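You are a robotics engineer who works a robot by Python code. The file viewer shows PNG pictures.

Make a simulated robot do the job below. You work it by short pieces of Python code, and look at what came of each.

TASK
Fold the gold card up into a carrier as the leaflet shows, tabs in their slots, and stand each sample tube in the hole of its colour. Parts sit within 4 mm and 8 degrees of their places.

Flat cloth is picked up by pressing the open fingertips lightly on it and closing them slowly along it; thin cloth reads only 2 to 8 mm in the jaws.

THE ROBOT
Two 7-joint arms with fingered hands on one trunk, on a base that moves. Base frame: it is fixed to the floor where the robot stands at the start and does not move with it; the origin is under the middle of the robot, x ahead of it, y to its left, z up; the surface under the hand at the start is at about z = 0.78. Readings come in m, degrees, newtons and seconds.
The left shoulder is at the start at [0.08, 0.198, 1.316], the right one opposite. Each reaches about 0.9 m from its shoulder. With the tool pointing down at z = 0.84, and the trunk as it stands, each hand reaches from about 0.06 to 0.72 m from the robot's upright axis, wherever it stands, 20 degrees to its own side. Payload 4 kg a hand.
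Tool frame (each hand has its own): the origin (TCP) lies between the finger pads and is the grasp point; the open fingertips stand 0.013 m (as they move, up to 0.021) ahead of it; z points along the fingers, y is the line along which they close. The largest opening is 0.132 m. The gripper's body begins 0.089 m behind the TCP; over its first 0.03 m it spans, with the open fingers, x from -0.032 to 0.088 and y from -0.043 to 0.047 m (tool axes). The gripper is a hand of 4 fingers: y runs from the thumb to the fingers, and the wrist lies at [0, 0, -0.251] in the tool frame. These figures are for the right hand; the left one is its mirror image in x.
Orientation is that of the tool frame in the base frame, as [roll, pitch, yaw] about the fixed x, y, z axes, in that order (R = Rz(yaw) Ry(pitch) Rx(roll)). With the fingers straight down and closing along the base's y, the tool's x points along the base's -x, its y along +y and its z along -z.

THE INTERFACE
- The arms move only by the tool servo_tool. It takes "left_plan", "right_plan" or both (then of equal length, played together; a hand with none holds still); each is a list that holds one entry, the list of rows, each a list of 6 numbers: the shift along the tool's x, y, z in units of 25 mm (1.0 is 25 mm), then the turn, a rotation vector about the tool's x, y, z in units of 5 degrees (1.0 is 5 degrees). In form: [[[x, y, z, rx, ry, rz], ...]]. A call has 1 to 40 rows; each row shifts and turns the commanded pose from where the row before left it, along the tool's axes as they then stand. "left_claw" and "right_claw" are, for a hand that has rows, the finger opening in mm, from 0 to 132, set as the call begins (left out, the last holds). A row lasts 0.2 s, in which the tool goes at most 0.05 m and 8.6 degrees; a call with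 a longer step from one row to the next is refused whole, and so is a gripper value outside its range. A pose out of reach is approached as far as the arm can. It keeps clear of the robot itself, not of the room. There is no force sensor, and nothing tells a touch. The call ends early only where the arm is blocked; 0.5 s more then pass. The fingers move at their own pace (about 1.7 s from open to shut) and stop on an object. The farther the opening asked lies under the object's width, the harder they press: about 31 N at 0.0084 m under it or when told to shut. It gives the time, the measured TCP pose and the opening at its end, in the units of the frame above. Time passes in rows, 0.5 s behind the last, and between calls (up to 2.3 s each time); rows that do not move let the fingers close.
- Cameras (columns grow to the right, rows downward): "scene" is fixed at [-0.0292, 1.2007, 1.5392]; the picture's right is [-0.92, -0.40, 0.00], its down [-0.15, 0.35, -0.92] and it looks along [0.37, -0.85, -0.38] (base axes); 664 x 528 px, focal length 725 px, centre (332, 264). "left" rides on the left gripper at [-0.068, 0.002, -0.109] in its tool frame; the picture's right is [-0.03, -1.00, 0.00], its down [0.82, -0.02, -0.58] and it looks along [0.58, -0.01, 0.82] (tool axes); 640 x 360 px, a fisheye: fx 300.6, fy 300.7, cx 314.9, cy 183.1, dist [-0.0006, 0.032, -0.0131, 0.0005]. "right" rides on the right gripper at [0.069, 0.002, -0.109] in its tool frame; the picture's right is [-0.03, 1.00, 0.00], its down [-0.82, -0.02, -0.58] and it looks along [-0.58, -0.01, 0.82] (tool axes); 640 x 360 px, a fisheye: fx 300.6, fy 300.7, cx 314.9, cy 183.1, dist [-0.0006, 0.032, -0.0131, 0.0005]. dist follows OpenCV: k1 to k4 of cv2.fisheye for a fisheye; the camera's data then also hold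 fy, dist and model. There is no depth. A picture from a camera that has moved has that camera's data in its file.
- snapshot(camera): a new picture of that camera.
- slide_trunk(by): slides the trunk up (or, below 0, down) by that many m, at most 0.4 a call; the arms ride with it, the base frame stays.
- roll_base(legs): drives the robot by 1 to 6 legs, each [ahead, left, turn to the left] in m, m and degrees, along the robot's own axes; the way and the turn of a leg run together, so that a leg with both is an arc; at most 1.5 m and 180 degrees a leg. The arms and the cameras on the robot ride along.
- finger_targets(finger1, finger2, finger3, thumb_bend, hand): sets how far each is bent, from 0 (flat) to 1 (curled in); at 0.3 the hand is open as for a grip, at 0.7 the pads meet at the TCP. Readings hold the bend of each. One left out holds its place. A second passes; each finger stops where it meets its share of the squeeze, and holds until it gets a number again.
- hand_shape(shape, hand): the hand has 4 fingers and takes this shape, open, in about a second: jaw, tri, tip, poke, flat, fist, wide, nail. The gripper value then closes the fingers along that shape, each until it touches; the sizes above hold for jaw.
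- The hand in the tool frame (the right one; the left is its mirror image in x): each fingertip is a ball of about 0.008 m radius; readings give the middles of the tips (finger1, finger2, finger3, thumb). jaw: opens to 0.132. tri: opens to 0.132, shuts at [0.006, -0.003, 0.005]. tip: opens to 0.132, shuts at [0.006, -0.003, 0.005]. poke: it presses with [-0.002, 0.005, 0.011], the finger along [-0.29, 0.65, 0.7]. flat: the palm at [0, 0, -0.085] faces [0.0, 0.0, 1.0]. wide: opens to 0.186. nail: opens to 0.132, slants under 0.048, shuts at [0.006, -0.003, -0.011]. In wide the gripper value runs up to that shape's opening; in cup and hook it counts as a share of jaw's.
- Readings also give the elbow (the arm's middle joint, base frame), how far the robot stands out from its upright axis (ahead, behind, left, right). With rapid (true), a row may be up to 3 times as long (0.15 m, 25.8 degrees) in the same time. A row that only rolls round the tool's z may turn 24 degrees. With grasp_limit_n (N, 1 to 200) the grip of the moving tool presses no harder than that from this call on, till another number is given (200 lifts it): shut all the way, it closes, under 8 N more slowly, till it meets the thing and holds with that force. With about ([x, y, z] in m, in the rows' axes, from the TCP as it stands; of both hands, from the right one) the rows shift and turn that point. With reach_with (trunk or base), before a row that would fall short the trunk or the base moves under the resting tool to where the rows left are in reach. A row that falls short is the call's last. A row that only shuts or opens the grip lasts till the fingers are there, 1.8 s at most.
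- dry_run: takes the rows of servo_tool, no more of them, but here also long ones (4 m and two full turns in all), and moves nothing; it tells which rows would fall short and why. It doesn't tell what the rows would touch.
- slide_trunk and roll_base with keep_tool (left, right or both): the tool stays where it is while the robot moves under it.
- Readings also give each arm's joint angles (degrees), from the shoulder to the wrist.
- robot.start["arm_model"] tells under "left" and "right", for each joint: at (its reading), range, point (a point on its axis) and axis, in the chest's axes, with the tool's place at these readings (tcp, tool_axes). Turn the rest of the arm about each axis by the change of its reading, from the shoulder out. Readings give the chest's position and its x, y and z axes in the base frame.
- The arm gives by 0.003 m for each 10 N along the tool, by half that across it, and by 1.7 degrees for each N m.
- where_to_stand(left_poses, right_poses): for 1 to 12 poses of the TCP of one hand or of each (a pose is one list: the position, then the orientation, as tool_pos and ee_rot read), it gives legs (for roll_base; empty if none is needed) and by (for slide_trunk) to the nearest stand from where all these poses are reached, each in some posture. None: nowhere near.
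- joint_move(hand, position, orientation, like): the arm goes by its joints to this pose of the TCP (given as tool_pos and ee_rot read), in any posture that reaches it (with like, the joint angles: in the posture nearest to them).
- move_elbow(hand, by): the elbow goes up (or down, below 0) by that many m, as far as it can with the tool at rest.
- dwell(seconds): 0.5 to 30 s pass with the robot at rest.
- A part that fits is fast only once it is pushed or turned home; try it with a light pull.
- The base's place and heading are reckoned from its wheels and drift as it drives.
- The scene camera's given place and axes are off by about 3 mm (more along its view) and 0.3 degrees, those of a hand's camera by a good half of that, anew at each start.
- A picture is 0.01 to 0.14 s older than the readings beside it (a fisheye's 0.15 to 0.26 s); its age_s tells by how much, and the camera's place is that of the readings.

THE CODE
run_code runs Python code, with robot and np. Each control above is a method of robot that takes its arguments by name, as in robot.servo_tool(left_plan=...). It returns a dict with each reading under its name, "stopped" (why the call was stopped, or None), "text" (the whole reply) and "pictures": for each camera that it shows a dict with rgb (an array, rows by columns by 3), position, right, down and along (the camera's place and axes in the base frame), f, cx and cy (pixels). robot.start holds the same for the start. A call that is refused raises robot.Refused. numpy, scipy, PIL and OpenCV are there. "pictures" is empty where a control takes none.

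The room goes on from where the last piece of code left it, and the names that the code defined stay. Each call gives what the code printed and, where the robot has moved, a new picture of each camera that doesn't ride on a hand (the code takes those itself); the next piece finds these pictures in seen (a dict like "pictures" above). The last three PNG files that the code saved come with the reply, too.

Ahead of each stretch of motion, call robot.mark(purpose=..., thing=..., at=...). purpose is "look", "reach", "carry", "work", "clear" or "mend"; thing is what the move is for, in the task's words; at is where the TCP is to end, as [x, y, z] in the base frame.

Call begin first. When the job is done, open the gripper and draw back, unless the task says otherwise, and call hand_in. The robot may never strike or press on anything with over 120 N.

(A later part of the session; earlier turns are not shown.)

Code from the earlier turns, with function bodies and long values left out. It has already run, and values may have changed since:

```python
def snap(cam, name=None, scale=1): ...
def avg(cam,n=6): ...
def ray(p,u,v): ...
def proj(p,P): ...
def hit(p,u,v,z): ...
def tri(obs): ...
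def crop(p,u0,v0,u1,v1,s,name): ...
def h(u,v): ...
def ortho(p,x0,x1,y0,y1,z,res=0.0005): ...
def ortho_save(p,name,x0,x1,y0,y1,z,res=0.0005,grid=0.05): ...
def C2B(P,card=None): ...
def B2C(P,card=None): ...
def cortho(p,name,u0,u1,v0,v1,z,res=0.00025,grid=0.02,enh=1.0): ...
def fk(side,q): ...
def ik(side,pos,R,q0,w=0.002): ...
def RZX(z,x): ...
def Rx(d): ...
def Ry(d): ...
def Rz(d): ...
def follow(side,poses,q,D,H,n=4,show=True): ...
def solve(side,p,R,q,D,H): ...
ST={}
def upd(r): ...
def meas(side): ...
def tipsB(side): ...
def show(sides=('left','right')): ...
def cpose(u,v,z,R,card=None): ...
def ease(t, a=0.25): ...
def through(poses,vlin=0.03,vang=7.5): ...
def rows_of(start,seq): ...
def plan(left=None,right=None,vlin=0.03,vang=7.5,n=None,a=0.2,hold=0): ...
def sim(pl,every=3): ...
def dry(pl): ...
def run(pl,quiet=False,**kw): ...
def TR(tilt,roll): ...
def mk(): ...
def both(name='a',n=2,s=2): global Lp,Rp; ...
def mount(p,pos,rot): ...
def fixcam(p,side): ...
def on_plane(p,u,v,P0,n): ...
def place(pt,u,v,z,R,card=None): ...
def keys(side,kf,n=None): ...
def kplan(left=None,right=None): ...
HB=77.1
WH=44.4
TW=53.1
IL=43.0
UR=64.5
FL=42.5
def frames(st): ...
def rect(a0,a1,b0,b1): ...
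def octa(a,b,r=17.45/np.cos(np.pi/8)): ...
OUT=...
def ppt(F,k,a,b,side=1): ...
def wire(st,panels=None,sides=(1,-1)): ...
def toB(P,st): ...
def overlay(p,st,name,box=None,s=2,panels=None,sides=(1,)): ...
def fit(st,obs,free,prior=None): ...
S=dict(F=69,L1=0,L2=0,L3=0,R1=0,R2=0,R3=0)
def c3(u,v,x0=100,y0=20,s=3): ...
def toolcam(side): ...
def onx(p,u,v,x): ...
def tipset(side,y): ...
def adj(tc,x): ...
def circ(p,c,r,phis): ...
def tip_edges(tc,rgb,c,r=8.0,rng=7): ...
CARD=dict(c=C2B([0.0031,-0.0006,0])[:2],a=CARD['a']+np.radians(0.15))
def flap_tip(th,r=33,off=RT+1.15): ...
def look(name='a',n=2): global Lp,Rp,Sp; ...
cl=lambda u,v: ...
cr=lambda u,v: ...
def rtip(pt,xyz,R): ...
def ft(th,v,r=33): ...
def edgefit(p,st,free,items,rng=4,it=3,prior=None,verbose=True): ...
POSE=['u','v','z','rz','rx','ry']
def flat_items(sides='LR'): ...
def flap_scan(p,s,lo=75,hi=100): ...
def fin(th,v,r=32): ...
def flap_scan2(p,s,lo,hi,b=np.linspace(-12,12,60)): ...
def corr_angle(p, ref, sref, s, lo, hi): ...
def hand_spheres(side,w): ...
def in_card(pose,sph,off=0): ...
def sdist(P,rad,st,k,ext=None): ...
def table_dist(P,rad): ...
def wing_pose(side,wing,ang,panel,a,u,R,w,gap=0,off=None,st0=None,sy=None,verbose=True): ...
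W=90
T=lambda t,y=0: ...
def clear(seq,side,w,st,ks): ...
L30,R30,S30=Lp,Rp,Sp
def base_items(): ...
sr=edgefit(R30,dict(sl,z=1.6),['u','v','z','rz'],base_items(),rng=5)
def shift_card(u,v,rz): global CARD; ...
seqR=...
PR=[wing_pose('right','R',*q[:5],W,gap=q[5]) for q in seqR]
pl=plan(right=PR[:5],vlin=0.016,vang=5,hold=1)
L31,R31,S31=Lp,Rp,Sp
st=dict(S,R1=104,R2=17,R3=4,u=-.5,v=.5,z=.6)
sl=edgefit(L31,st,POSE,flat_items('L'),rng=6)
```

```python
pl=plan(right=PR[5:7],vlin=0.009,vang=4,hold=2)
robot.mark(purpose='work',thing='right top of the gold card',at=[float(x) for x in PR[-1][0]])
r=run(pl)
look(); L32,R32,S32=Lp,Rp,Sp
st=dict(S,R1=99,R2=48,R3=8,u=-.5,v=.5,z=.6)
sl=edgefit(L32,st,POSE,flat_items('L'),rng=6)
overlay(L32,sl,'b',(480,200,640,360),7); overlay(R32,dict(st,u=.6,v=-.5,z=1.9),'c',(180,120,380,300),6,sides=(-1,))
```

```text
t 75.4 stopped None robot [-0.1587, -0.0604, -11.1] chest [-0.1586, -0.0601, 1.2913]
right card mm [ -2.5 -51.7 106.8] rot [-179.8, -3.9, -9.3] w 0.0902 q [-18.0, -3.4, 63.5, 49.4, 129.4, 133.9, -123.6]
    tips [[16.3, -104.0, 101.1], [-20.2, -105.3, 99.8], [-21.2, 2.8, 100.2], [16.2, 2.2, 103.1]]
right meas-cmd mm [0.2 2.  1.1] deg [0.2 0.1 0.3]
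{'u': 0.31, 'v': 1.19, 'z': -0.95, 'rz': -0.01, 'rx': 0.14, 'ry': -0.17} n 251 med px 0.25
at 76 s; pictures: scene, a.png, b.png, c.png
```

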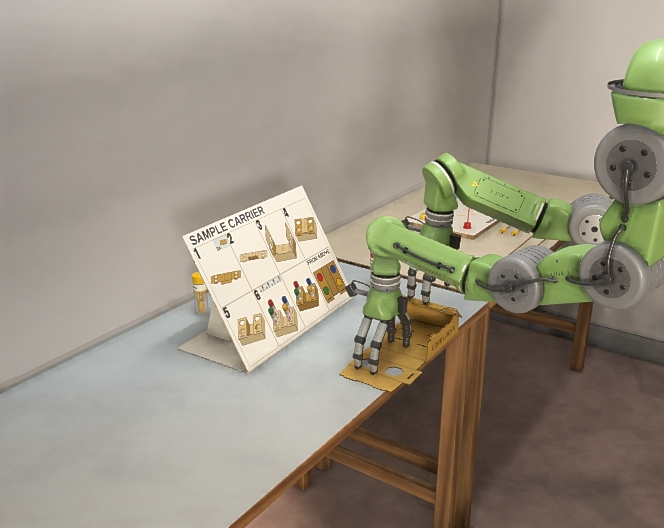

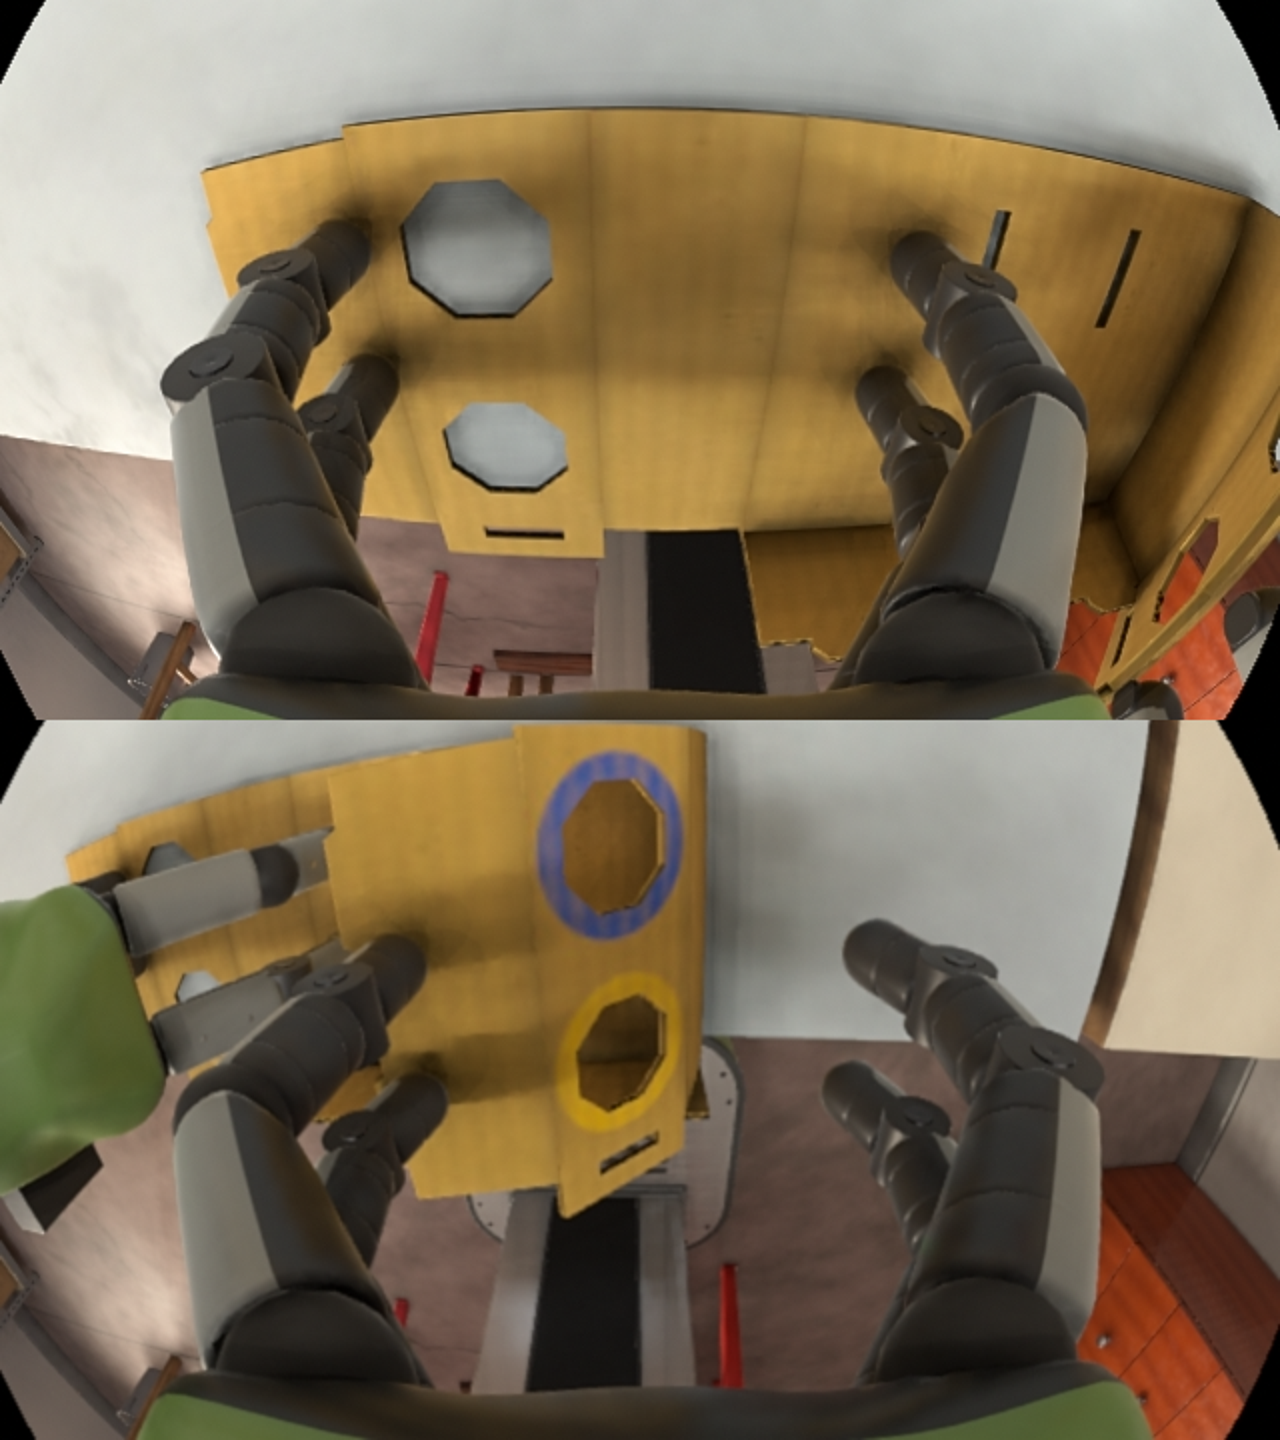

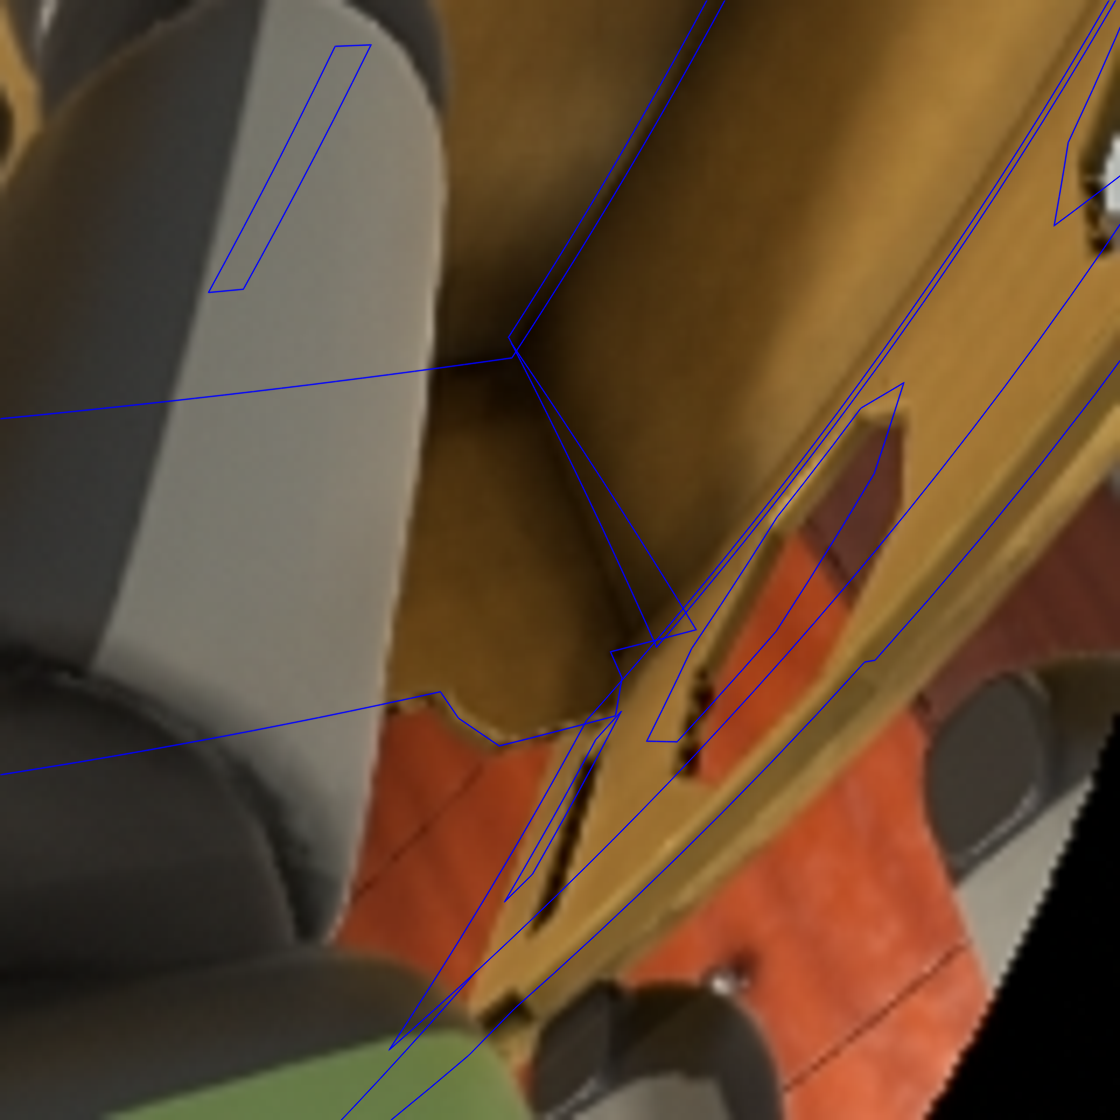

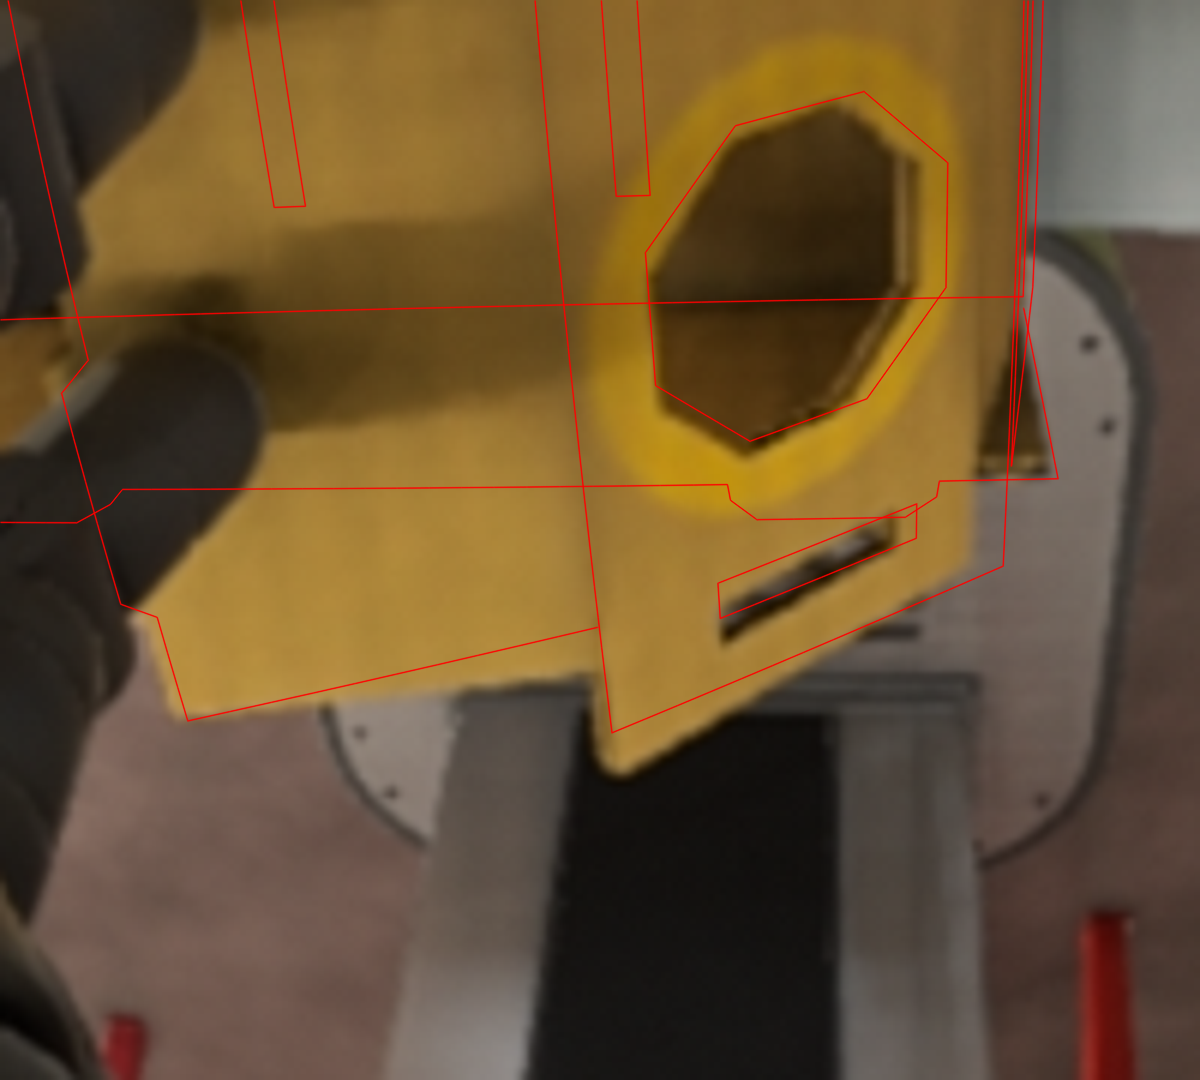

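```python
c6=lambda u,v:c3(u,v,180,120,6)
st=dict(sl,R1=105,R2=32,R3=28)
obs=[(R32,'R2',TW,-75.8,-1,*c6(622,780)),(R32,'R2',0,-75.8,-1,*c6(970,562)),(R32,'R2',38.9,-66.2,-1,*c6(722,648)),(R32,'R2',13,-61.4,-1,*c6(895,512)),(R32,'R3',IL,-58.5,-1,*c6(180,724)),
     (R32,'R3',IL,59,-1,*h(325,783-720)),(R32,'R2',TW,UR,-1,*h(514,728-720)),(R32,'F',FL,-HB,-1,*c6(1052,476)),(R32,'L3',IL,59,1,*h(66,858-720)),(R32,'L2',TW,UR,1,*h(116,826-720))]
sr=fit(dict(st,u=.6,v=-.5,z=1.9),obs,['u','v','z','rz','R1','R2','R3'],prior={'u':2,'v':2,'z':2,'rz':.3})
overlay(R32,sr,'c',(140,0,380,300),4,sides=(-1,))
overlay(L32,dict(sl,R1=sr['R1'],R2=sr['R2'],R3=sr['R3']),'b',(480,200,640,360),7,sides=(1,-1))
crop(S32,395,275,475,375,11,'a')
print(ST['right_bend'],ST['right_fingertips'])
```

```text
{'u': -0.34, 'v': 0.42, 'z': 2.03, 'rz': 0.41, 'R1': 104.13, 'R2': 33.69, 'R3': 26.98} rms px 0.77
[0.43, 0.43, 0.42, 0.43] [[0.0181, 0.0524, 0.0068], [-0.0184, 0.0535, 0.0056], [-0.0188, -0.0546, 0.0055], [0.0187, -0.0538, 0.0052]]
at 76 s; pictures: c.png, b.png, a.png
```

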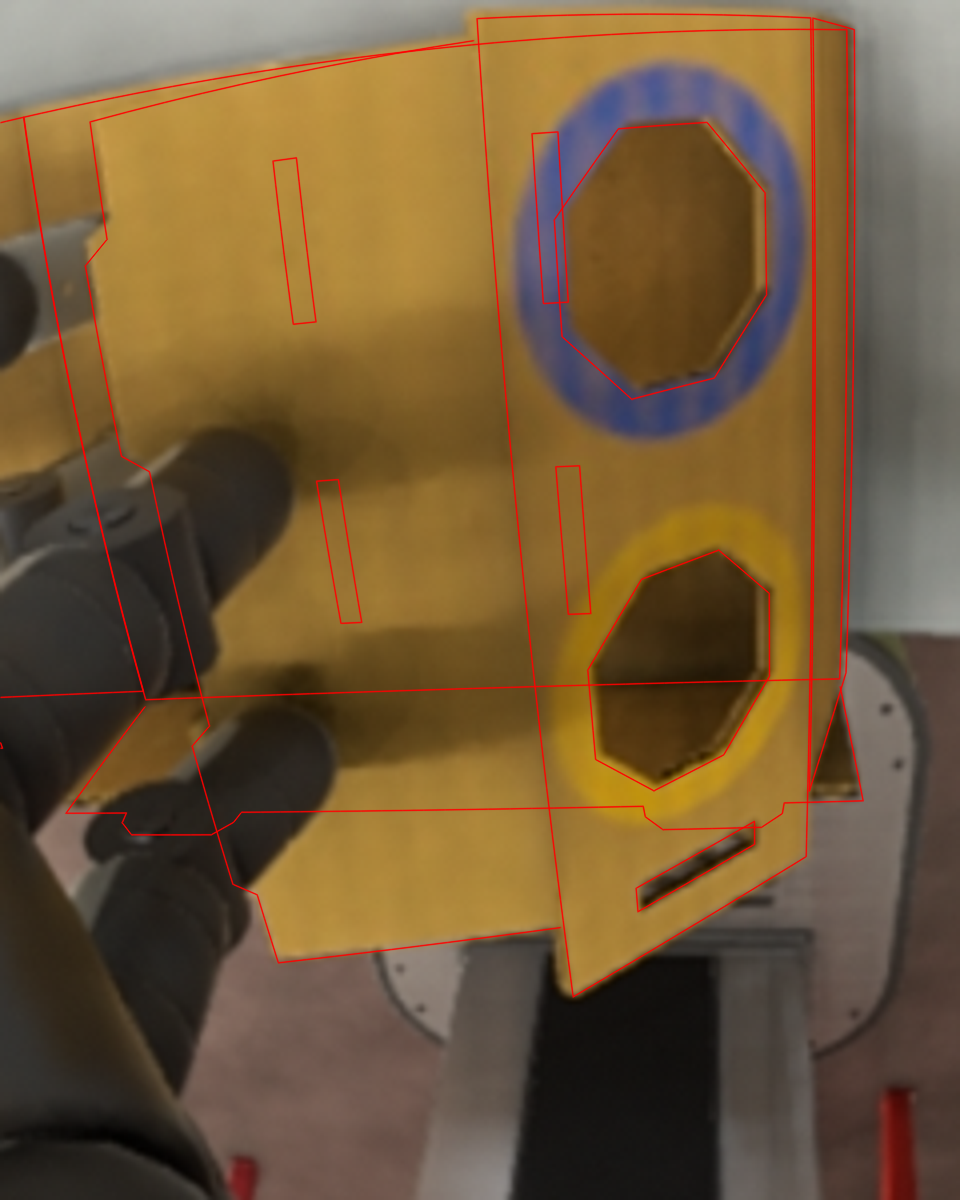

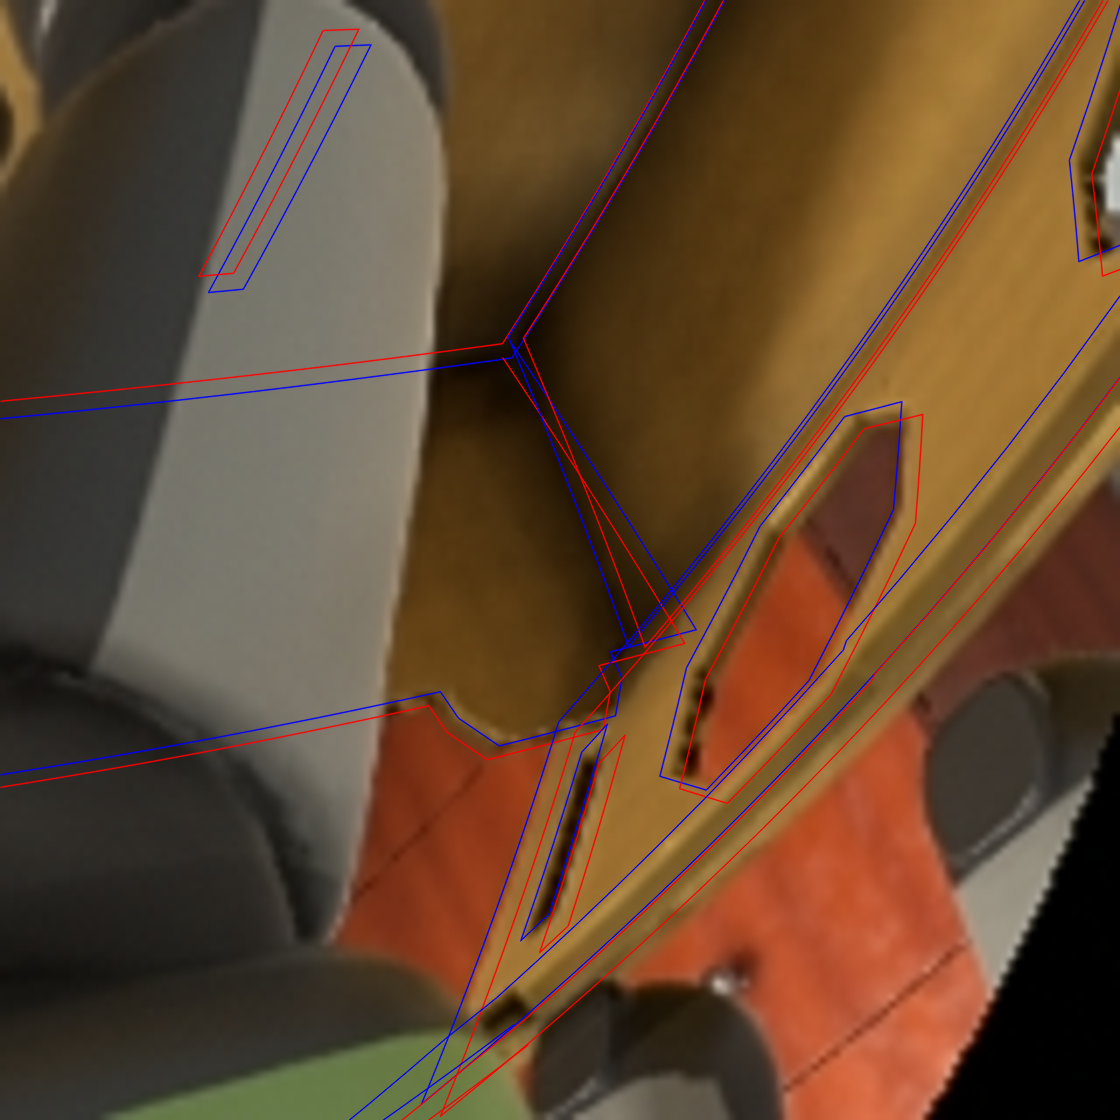

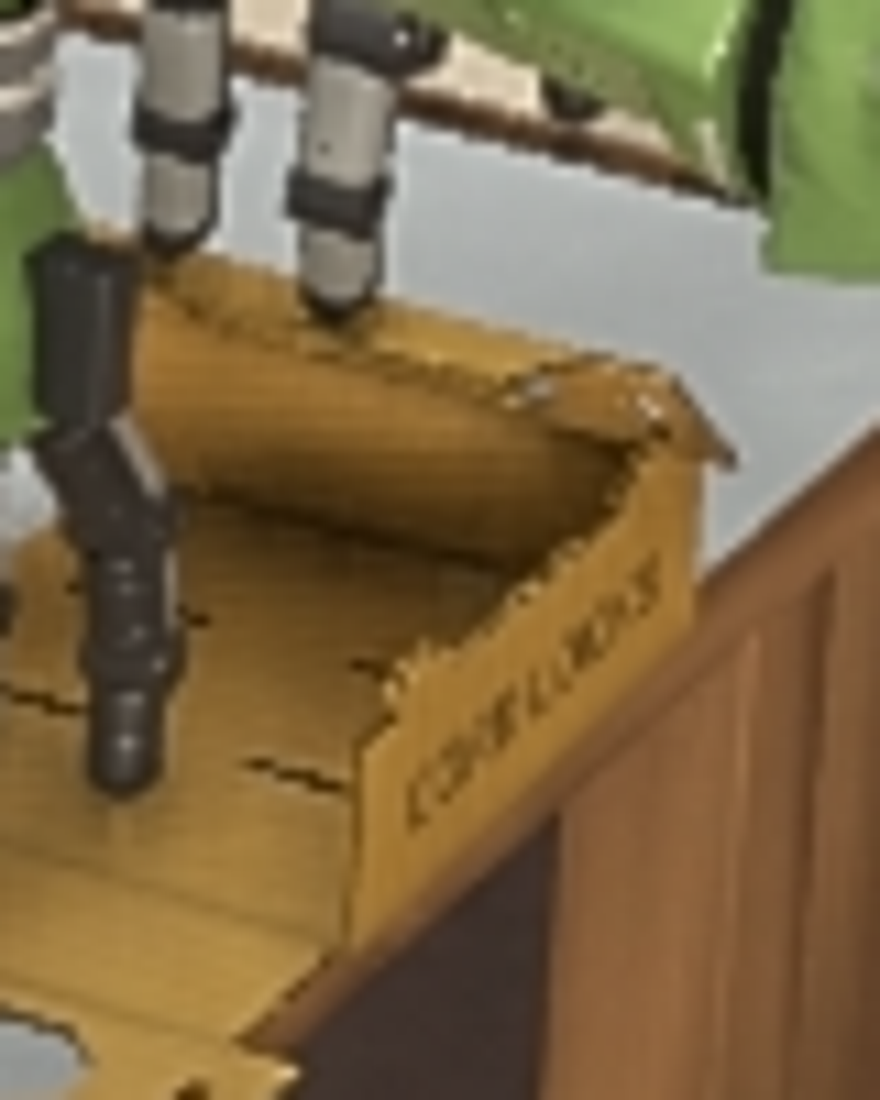

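```python
IN=[0,-53,5]   # middle between the two inner tips
pl=plan(right=[rtip(IN,(-2,-3.5,92),T(2)),rtip(IN,(-2,-6.5,84),T(1))],vlin=0.005,hold=2)
r=run(pl)
look(); L33,R33,S33=Lp,Rp,Sp
crop(R33,140,0,380,300,4,'c'); crop(L33,480,200,640,360,7,'b')
```

```text
t 77.7 stopped None robot [-0.1587, -0.0603, -11.1] chest [-0.1586, -0.0595, 1.2913]
right card mm [ -1.5 -57.2  92.1] rot [-179.6, -1.1, -9.5] w 0.0898 q [-16.7, -0.6, 60.9, 46.3, 130.7, 133.7, -124.4]
    tips [[16.8, -109.5, 85.3], [-19.7, -110.7, 85.8], [-19.0, -6.1, 86.8], [17.1, -3.3, 87.6]]
right meas-cmd mm [-0.1  2.8  1.2] deg [ 0.4 -0.1  0.1]
at 78 s; pictures: scene, a.png, c.png, b.png
```

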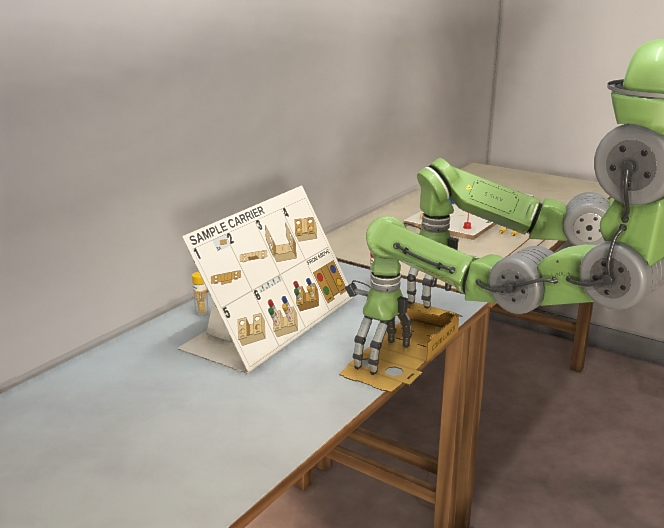

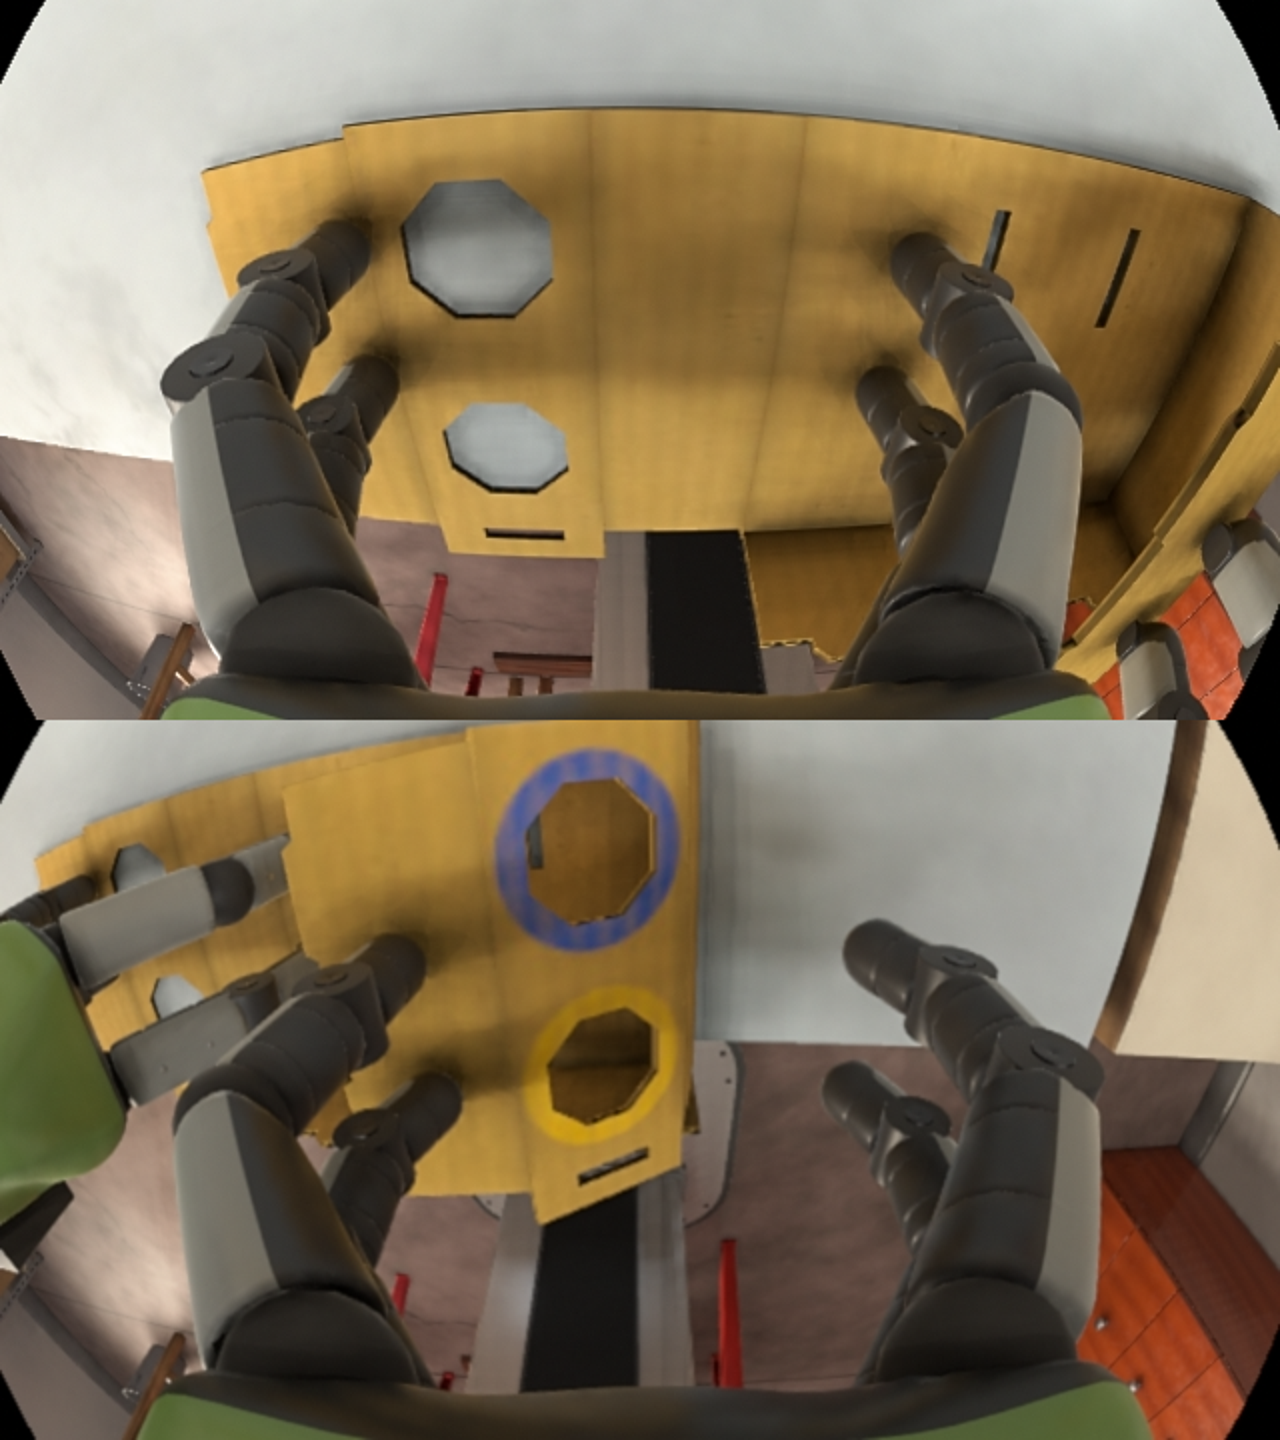

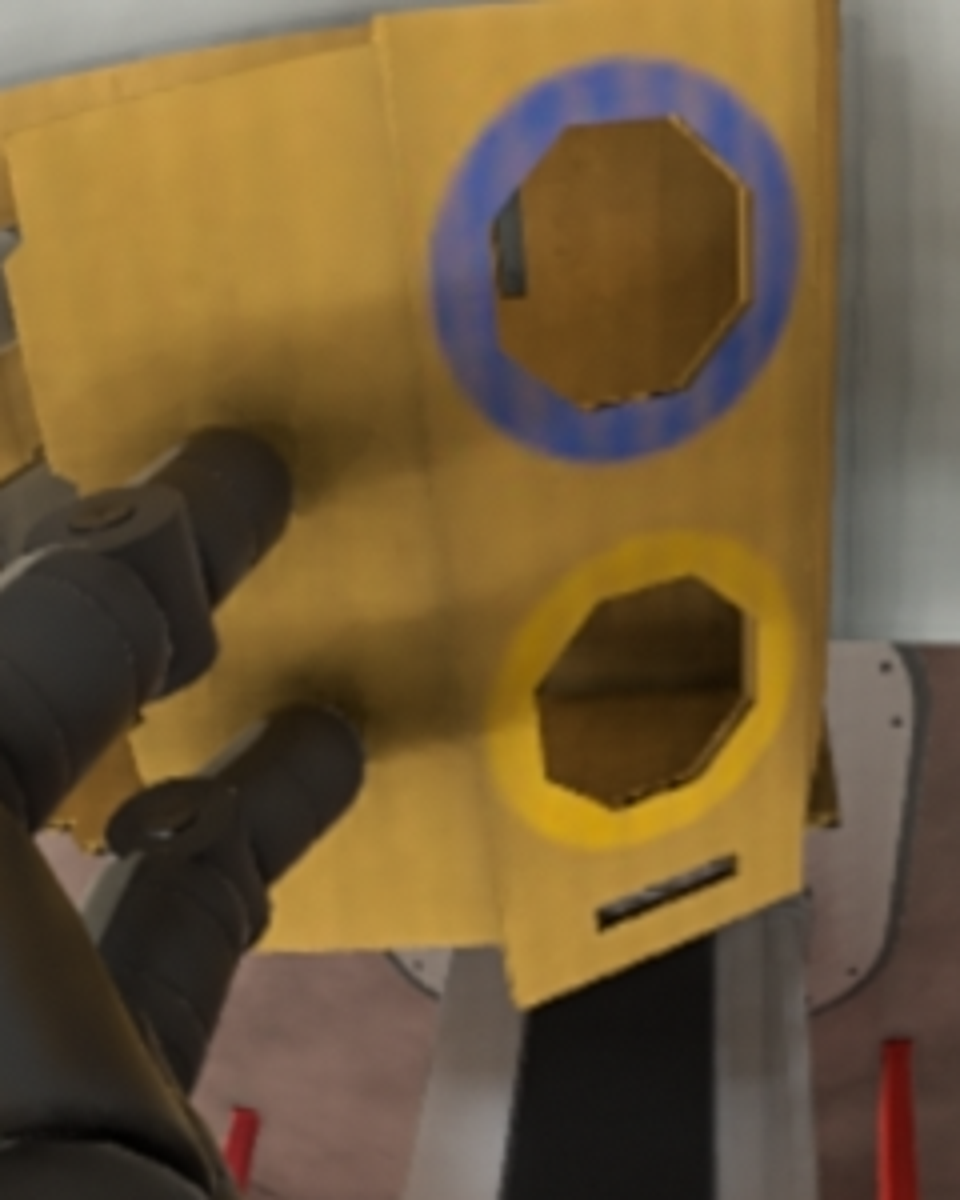

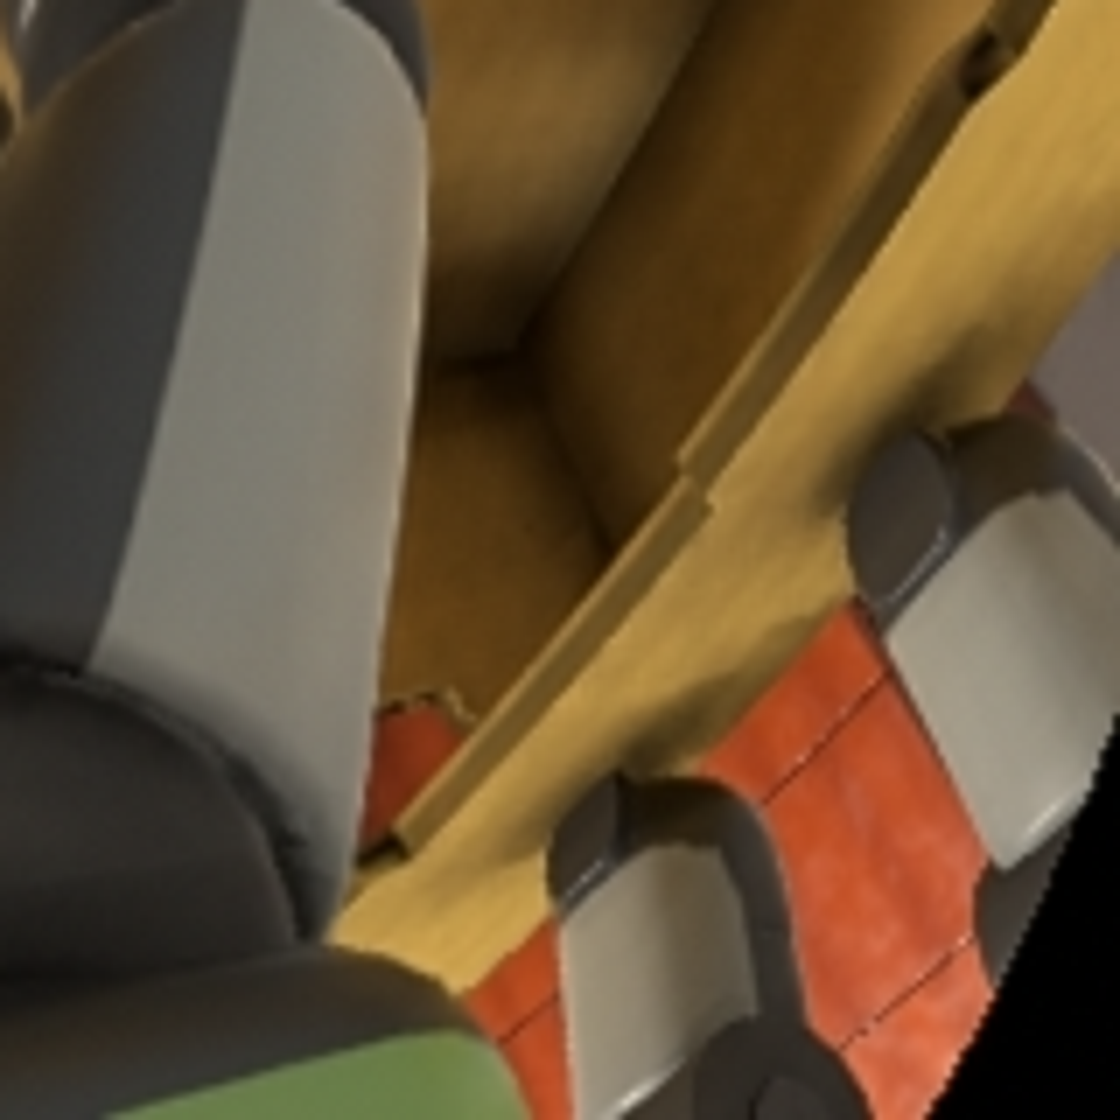

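```python
c4=lambda u,v:c3(u,v,140,0,4)
obs=[(R33,'R2',TW,-75.8,-1,*c4(524,1010)),(R33,'R2',0,-75.8,-1,*c4(803,888)),(R33,'R2',38.9,-66.2,-1,*c4(598,933)),(R33,'R2',13,-61.4,-1,*c4(736,852)),
     (R33,'R3',IL,59,-1,*c4(6,140)),(R33,'R2',TW,UR,-1,*c4(376,16)),(R33,'F',FL,-HB,-1,*c4(838,826)),(R33,'L3',IL,59,1,*h(35,861-720)),(R33,'L2',TW,UR,1,*h(84,829-720)),(R33,'base',-24.1,16,1,*c4(514,298))]
sr=fit(dict(sr,R1=98,R2=50),obs,['u','v','z','rz','R1','R2','R3'],prior={'u':2,'v':2,'z':2,'rz':.3})
overlay(R33,sr,'c',(250,170,370,270),10,sides=(-1,),panels=['F','R2'])
crop(R33,250,170,370,270,10,'b')
```

```text
{'u': 0.47, 'v': 0.07, 'z': 1.45, 'rz': 0.32, 'R1': 99.94, 'R2': 48.02, 'R3': 26.35} rms px 0.63
at 78 s; pictures: c.png, b.png
```

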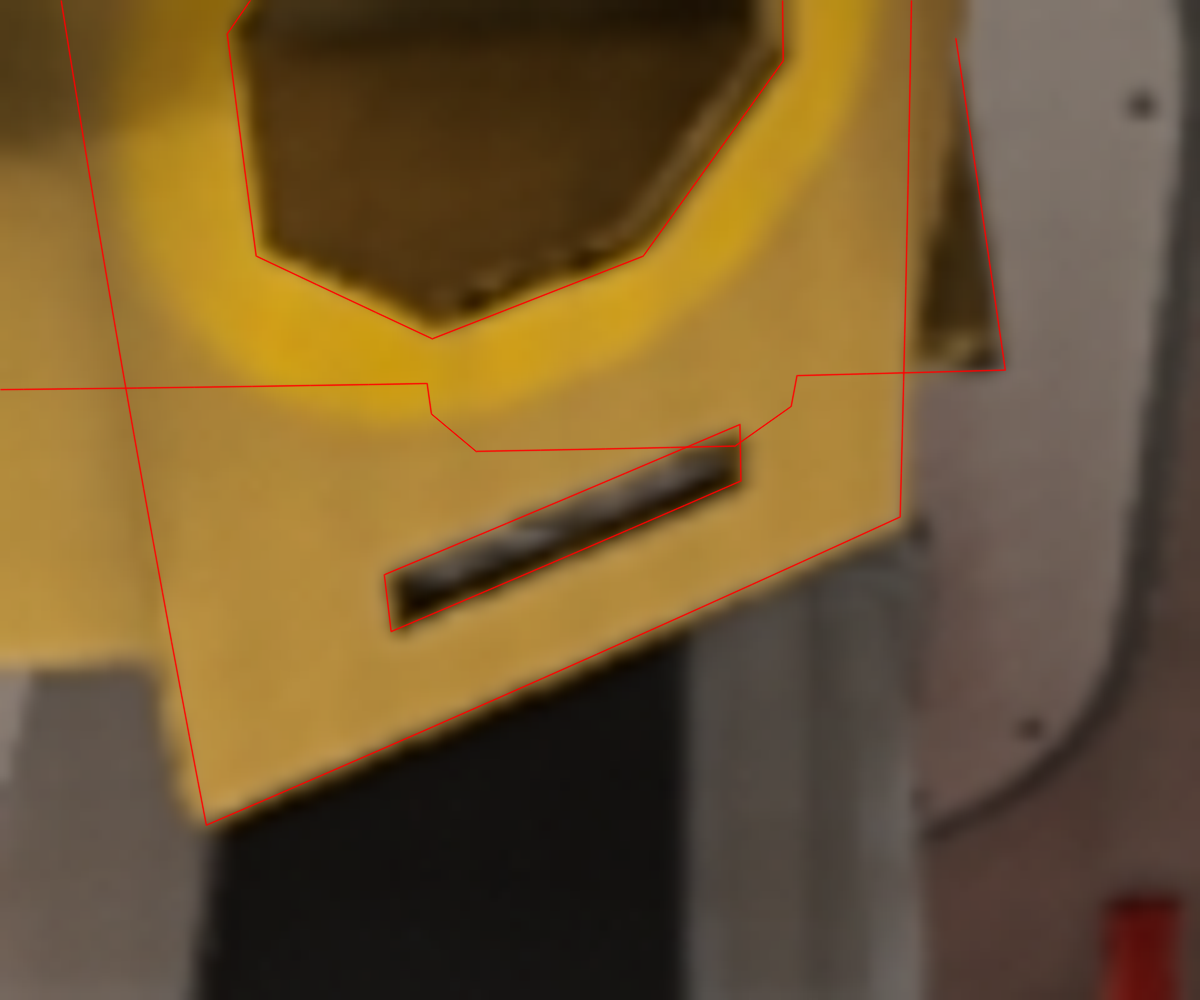

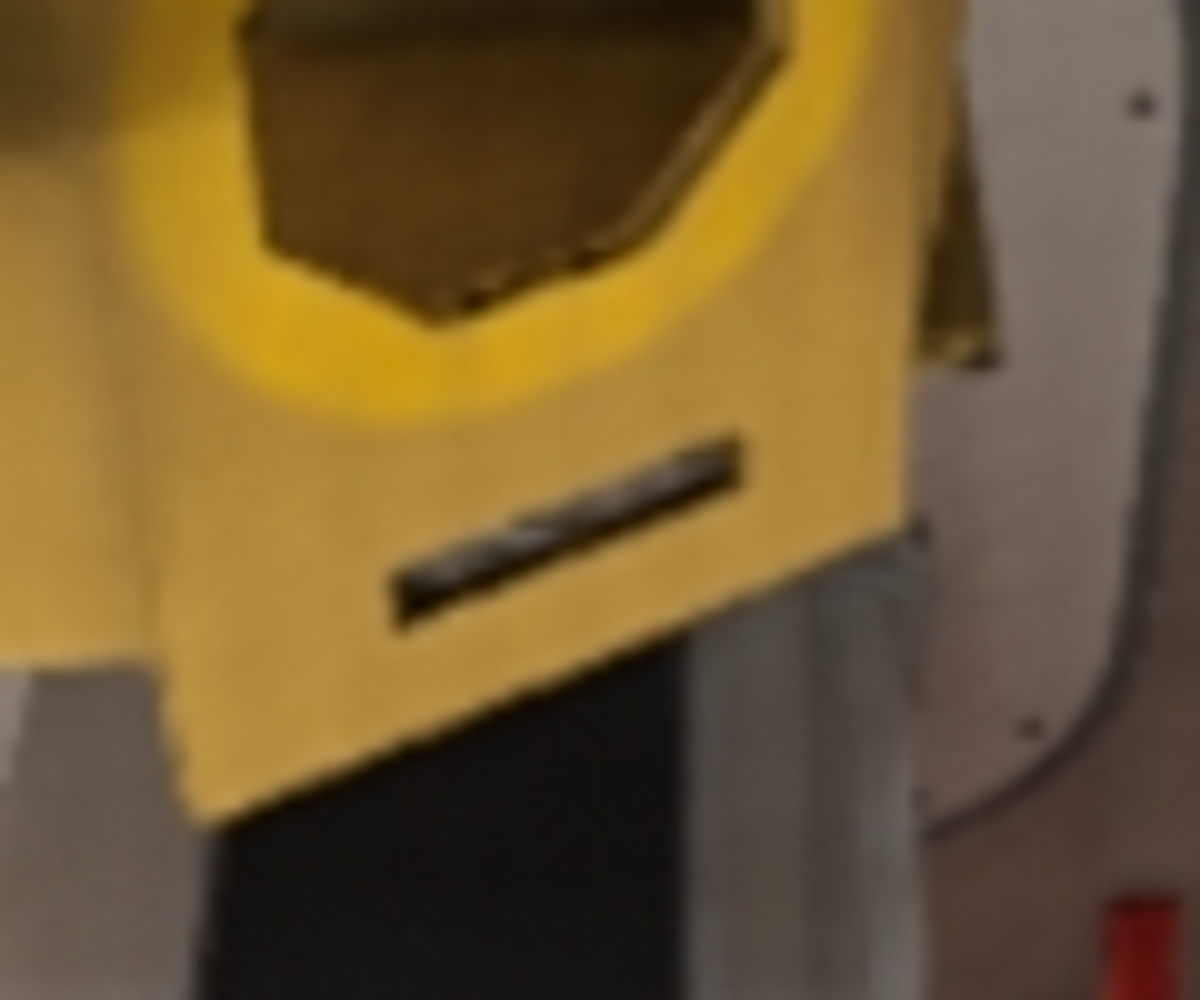

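```python
pl=plan(right=[rtip(IN,(-2,-7,62),T(1))],vlin=0.005,hold=2)
r=run(pl)
look(); L34,R34,S34=Lp,Rp,Sp
crop(R34,130,0,390,300,4,'c'); crop(R34,250,180,370,280,10,'b')
```

```text
t 79.9 stopped None robot [-0.1587, -0.0604, -11.1] chest [-0.1586, -0.0597, 1.2913]
right card mm [ -1.8 -60.1  70.2] rot [-179.9, -1.1, -9.4] w 0.0904 q [-16.8, -0.3, 57.3, 47.4, 133.1, 129.5, -121.6]
    tips [[16.6, -112.4, 63.7], [-19.9, -113.6, 64.2], [-20.0, -7.5, 65.4], [16.8, -6.2, 65.5]]
right meas-cmd mm [-0.3  0.4  1.3] deg [ 0.1 -0.1  0.2]
at 80 s; pictures: scene, a.png, c.png, b.png
```

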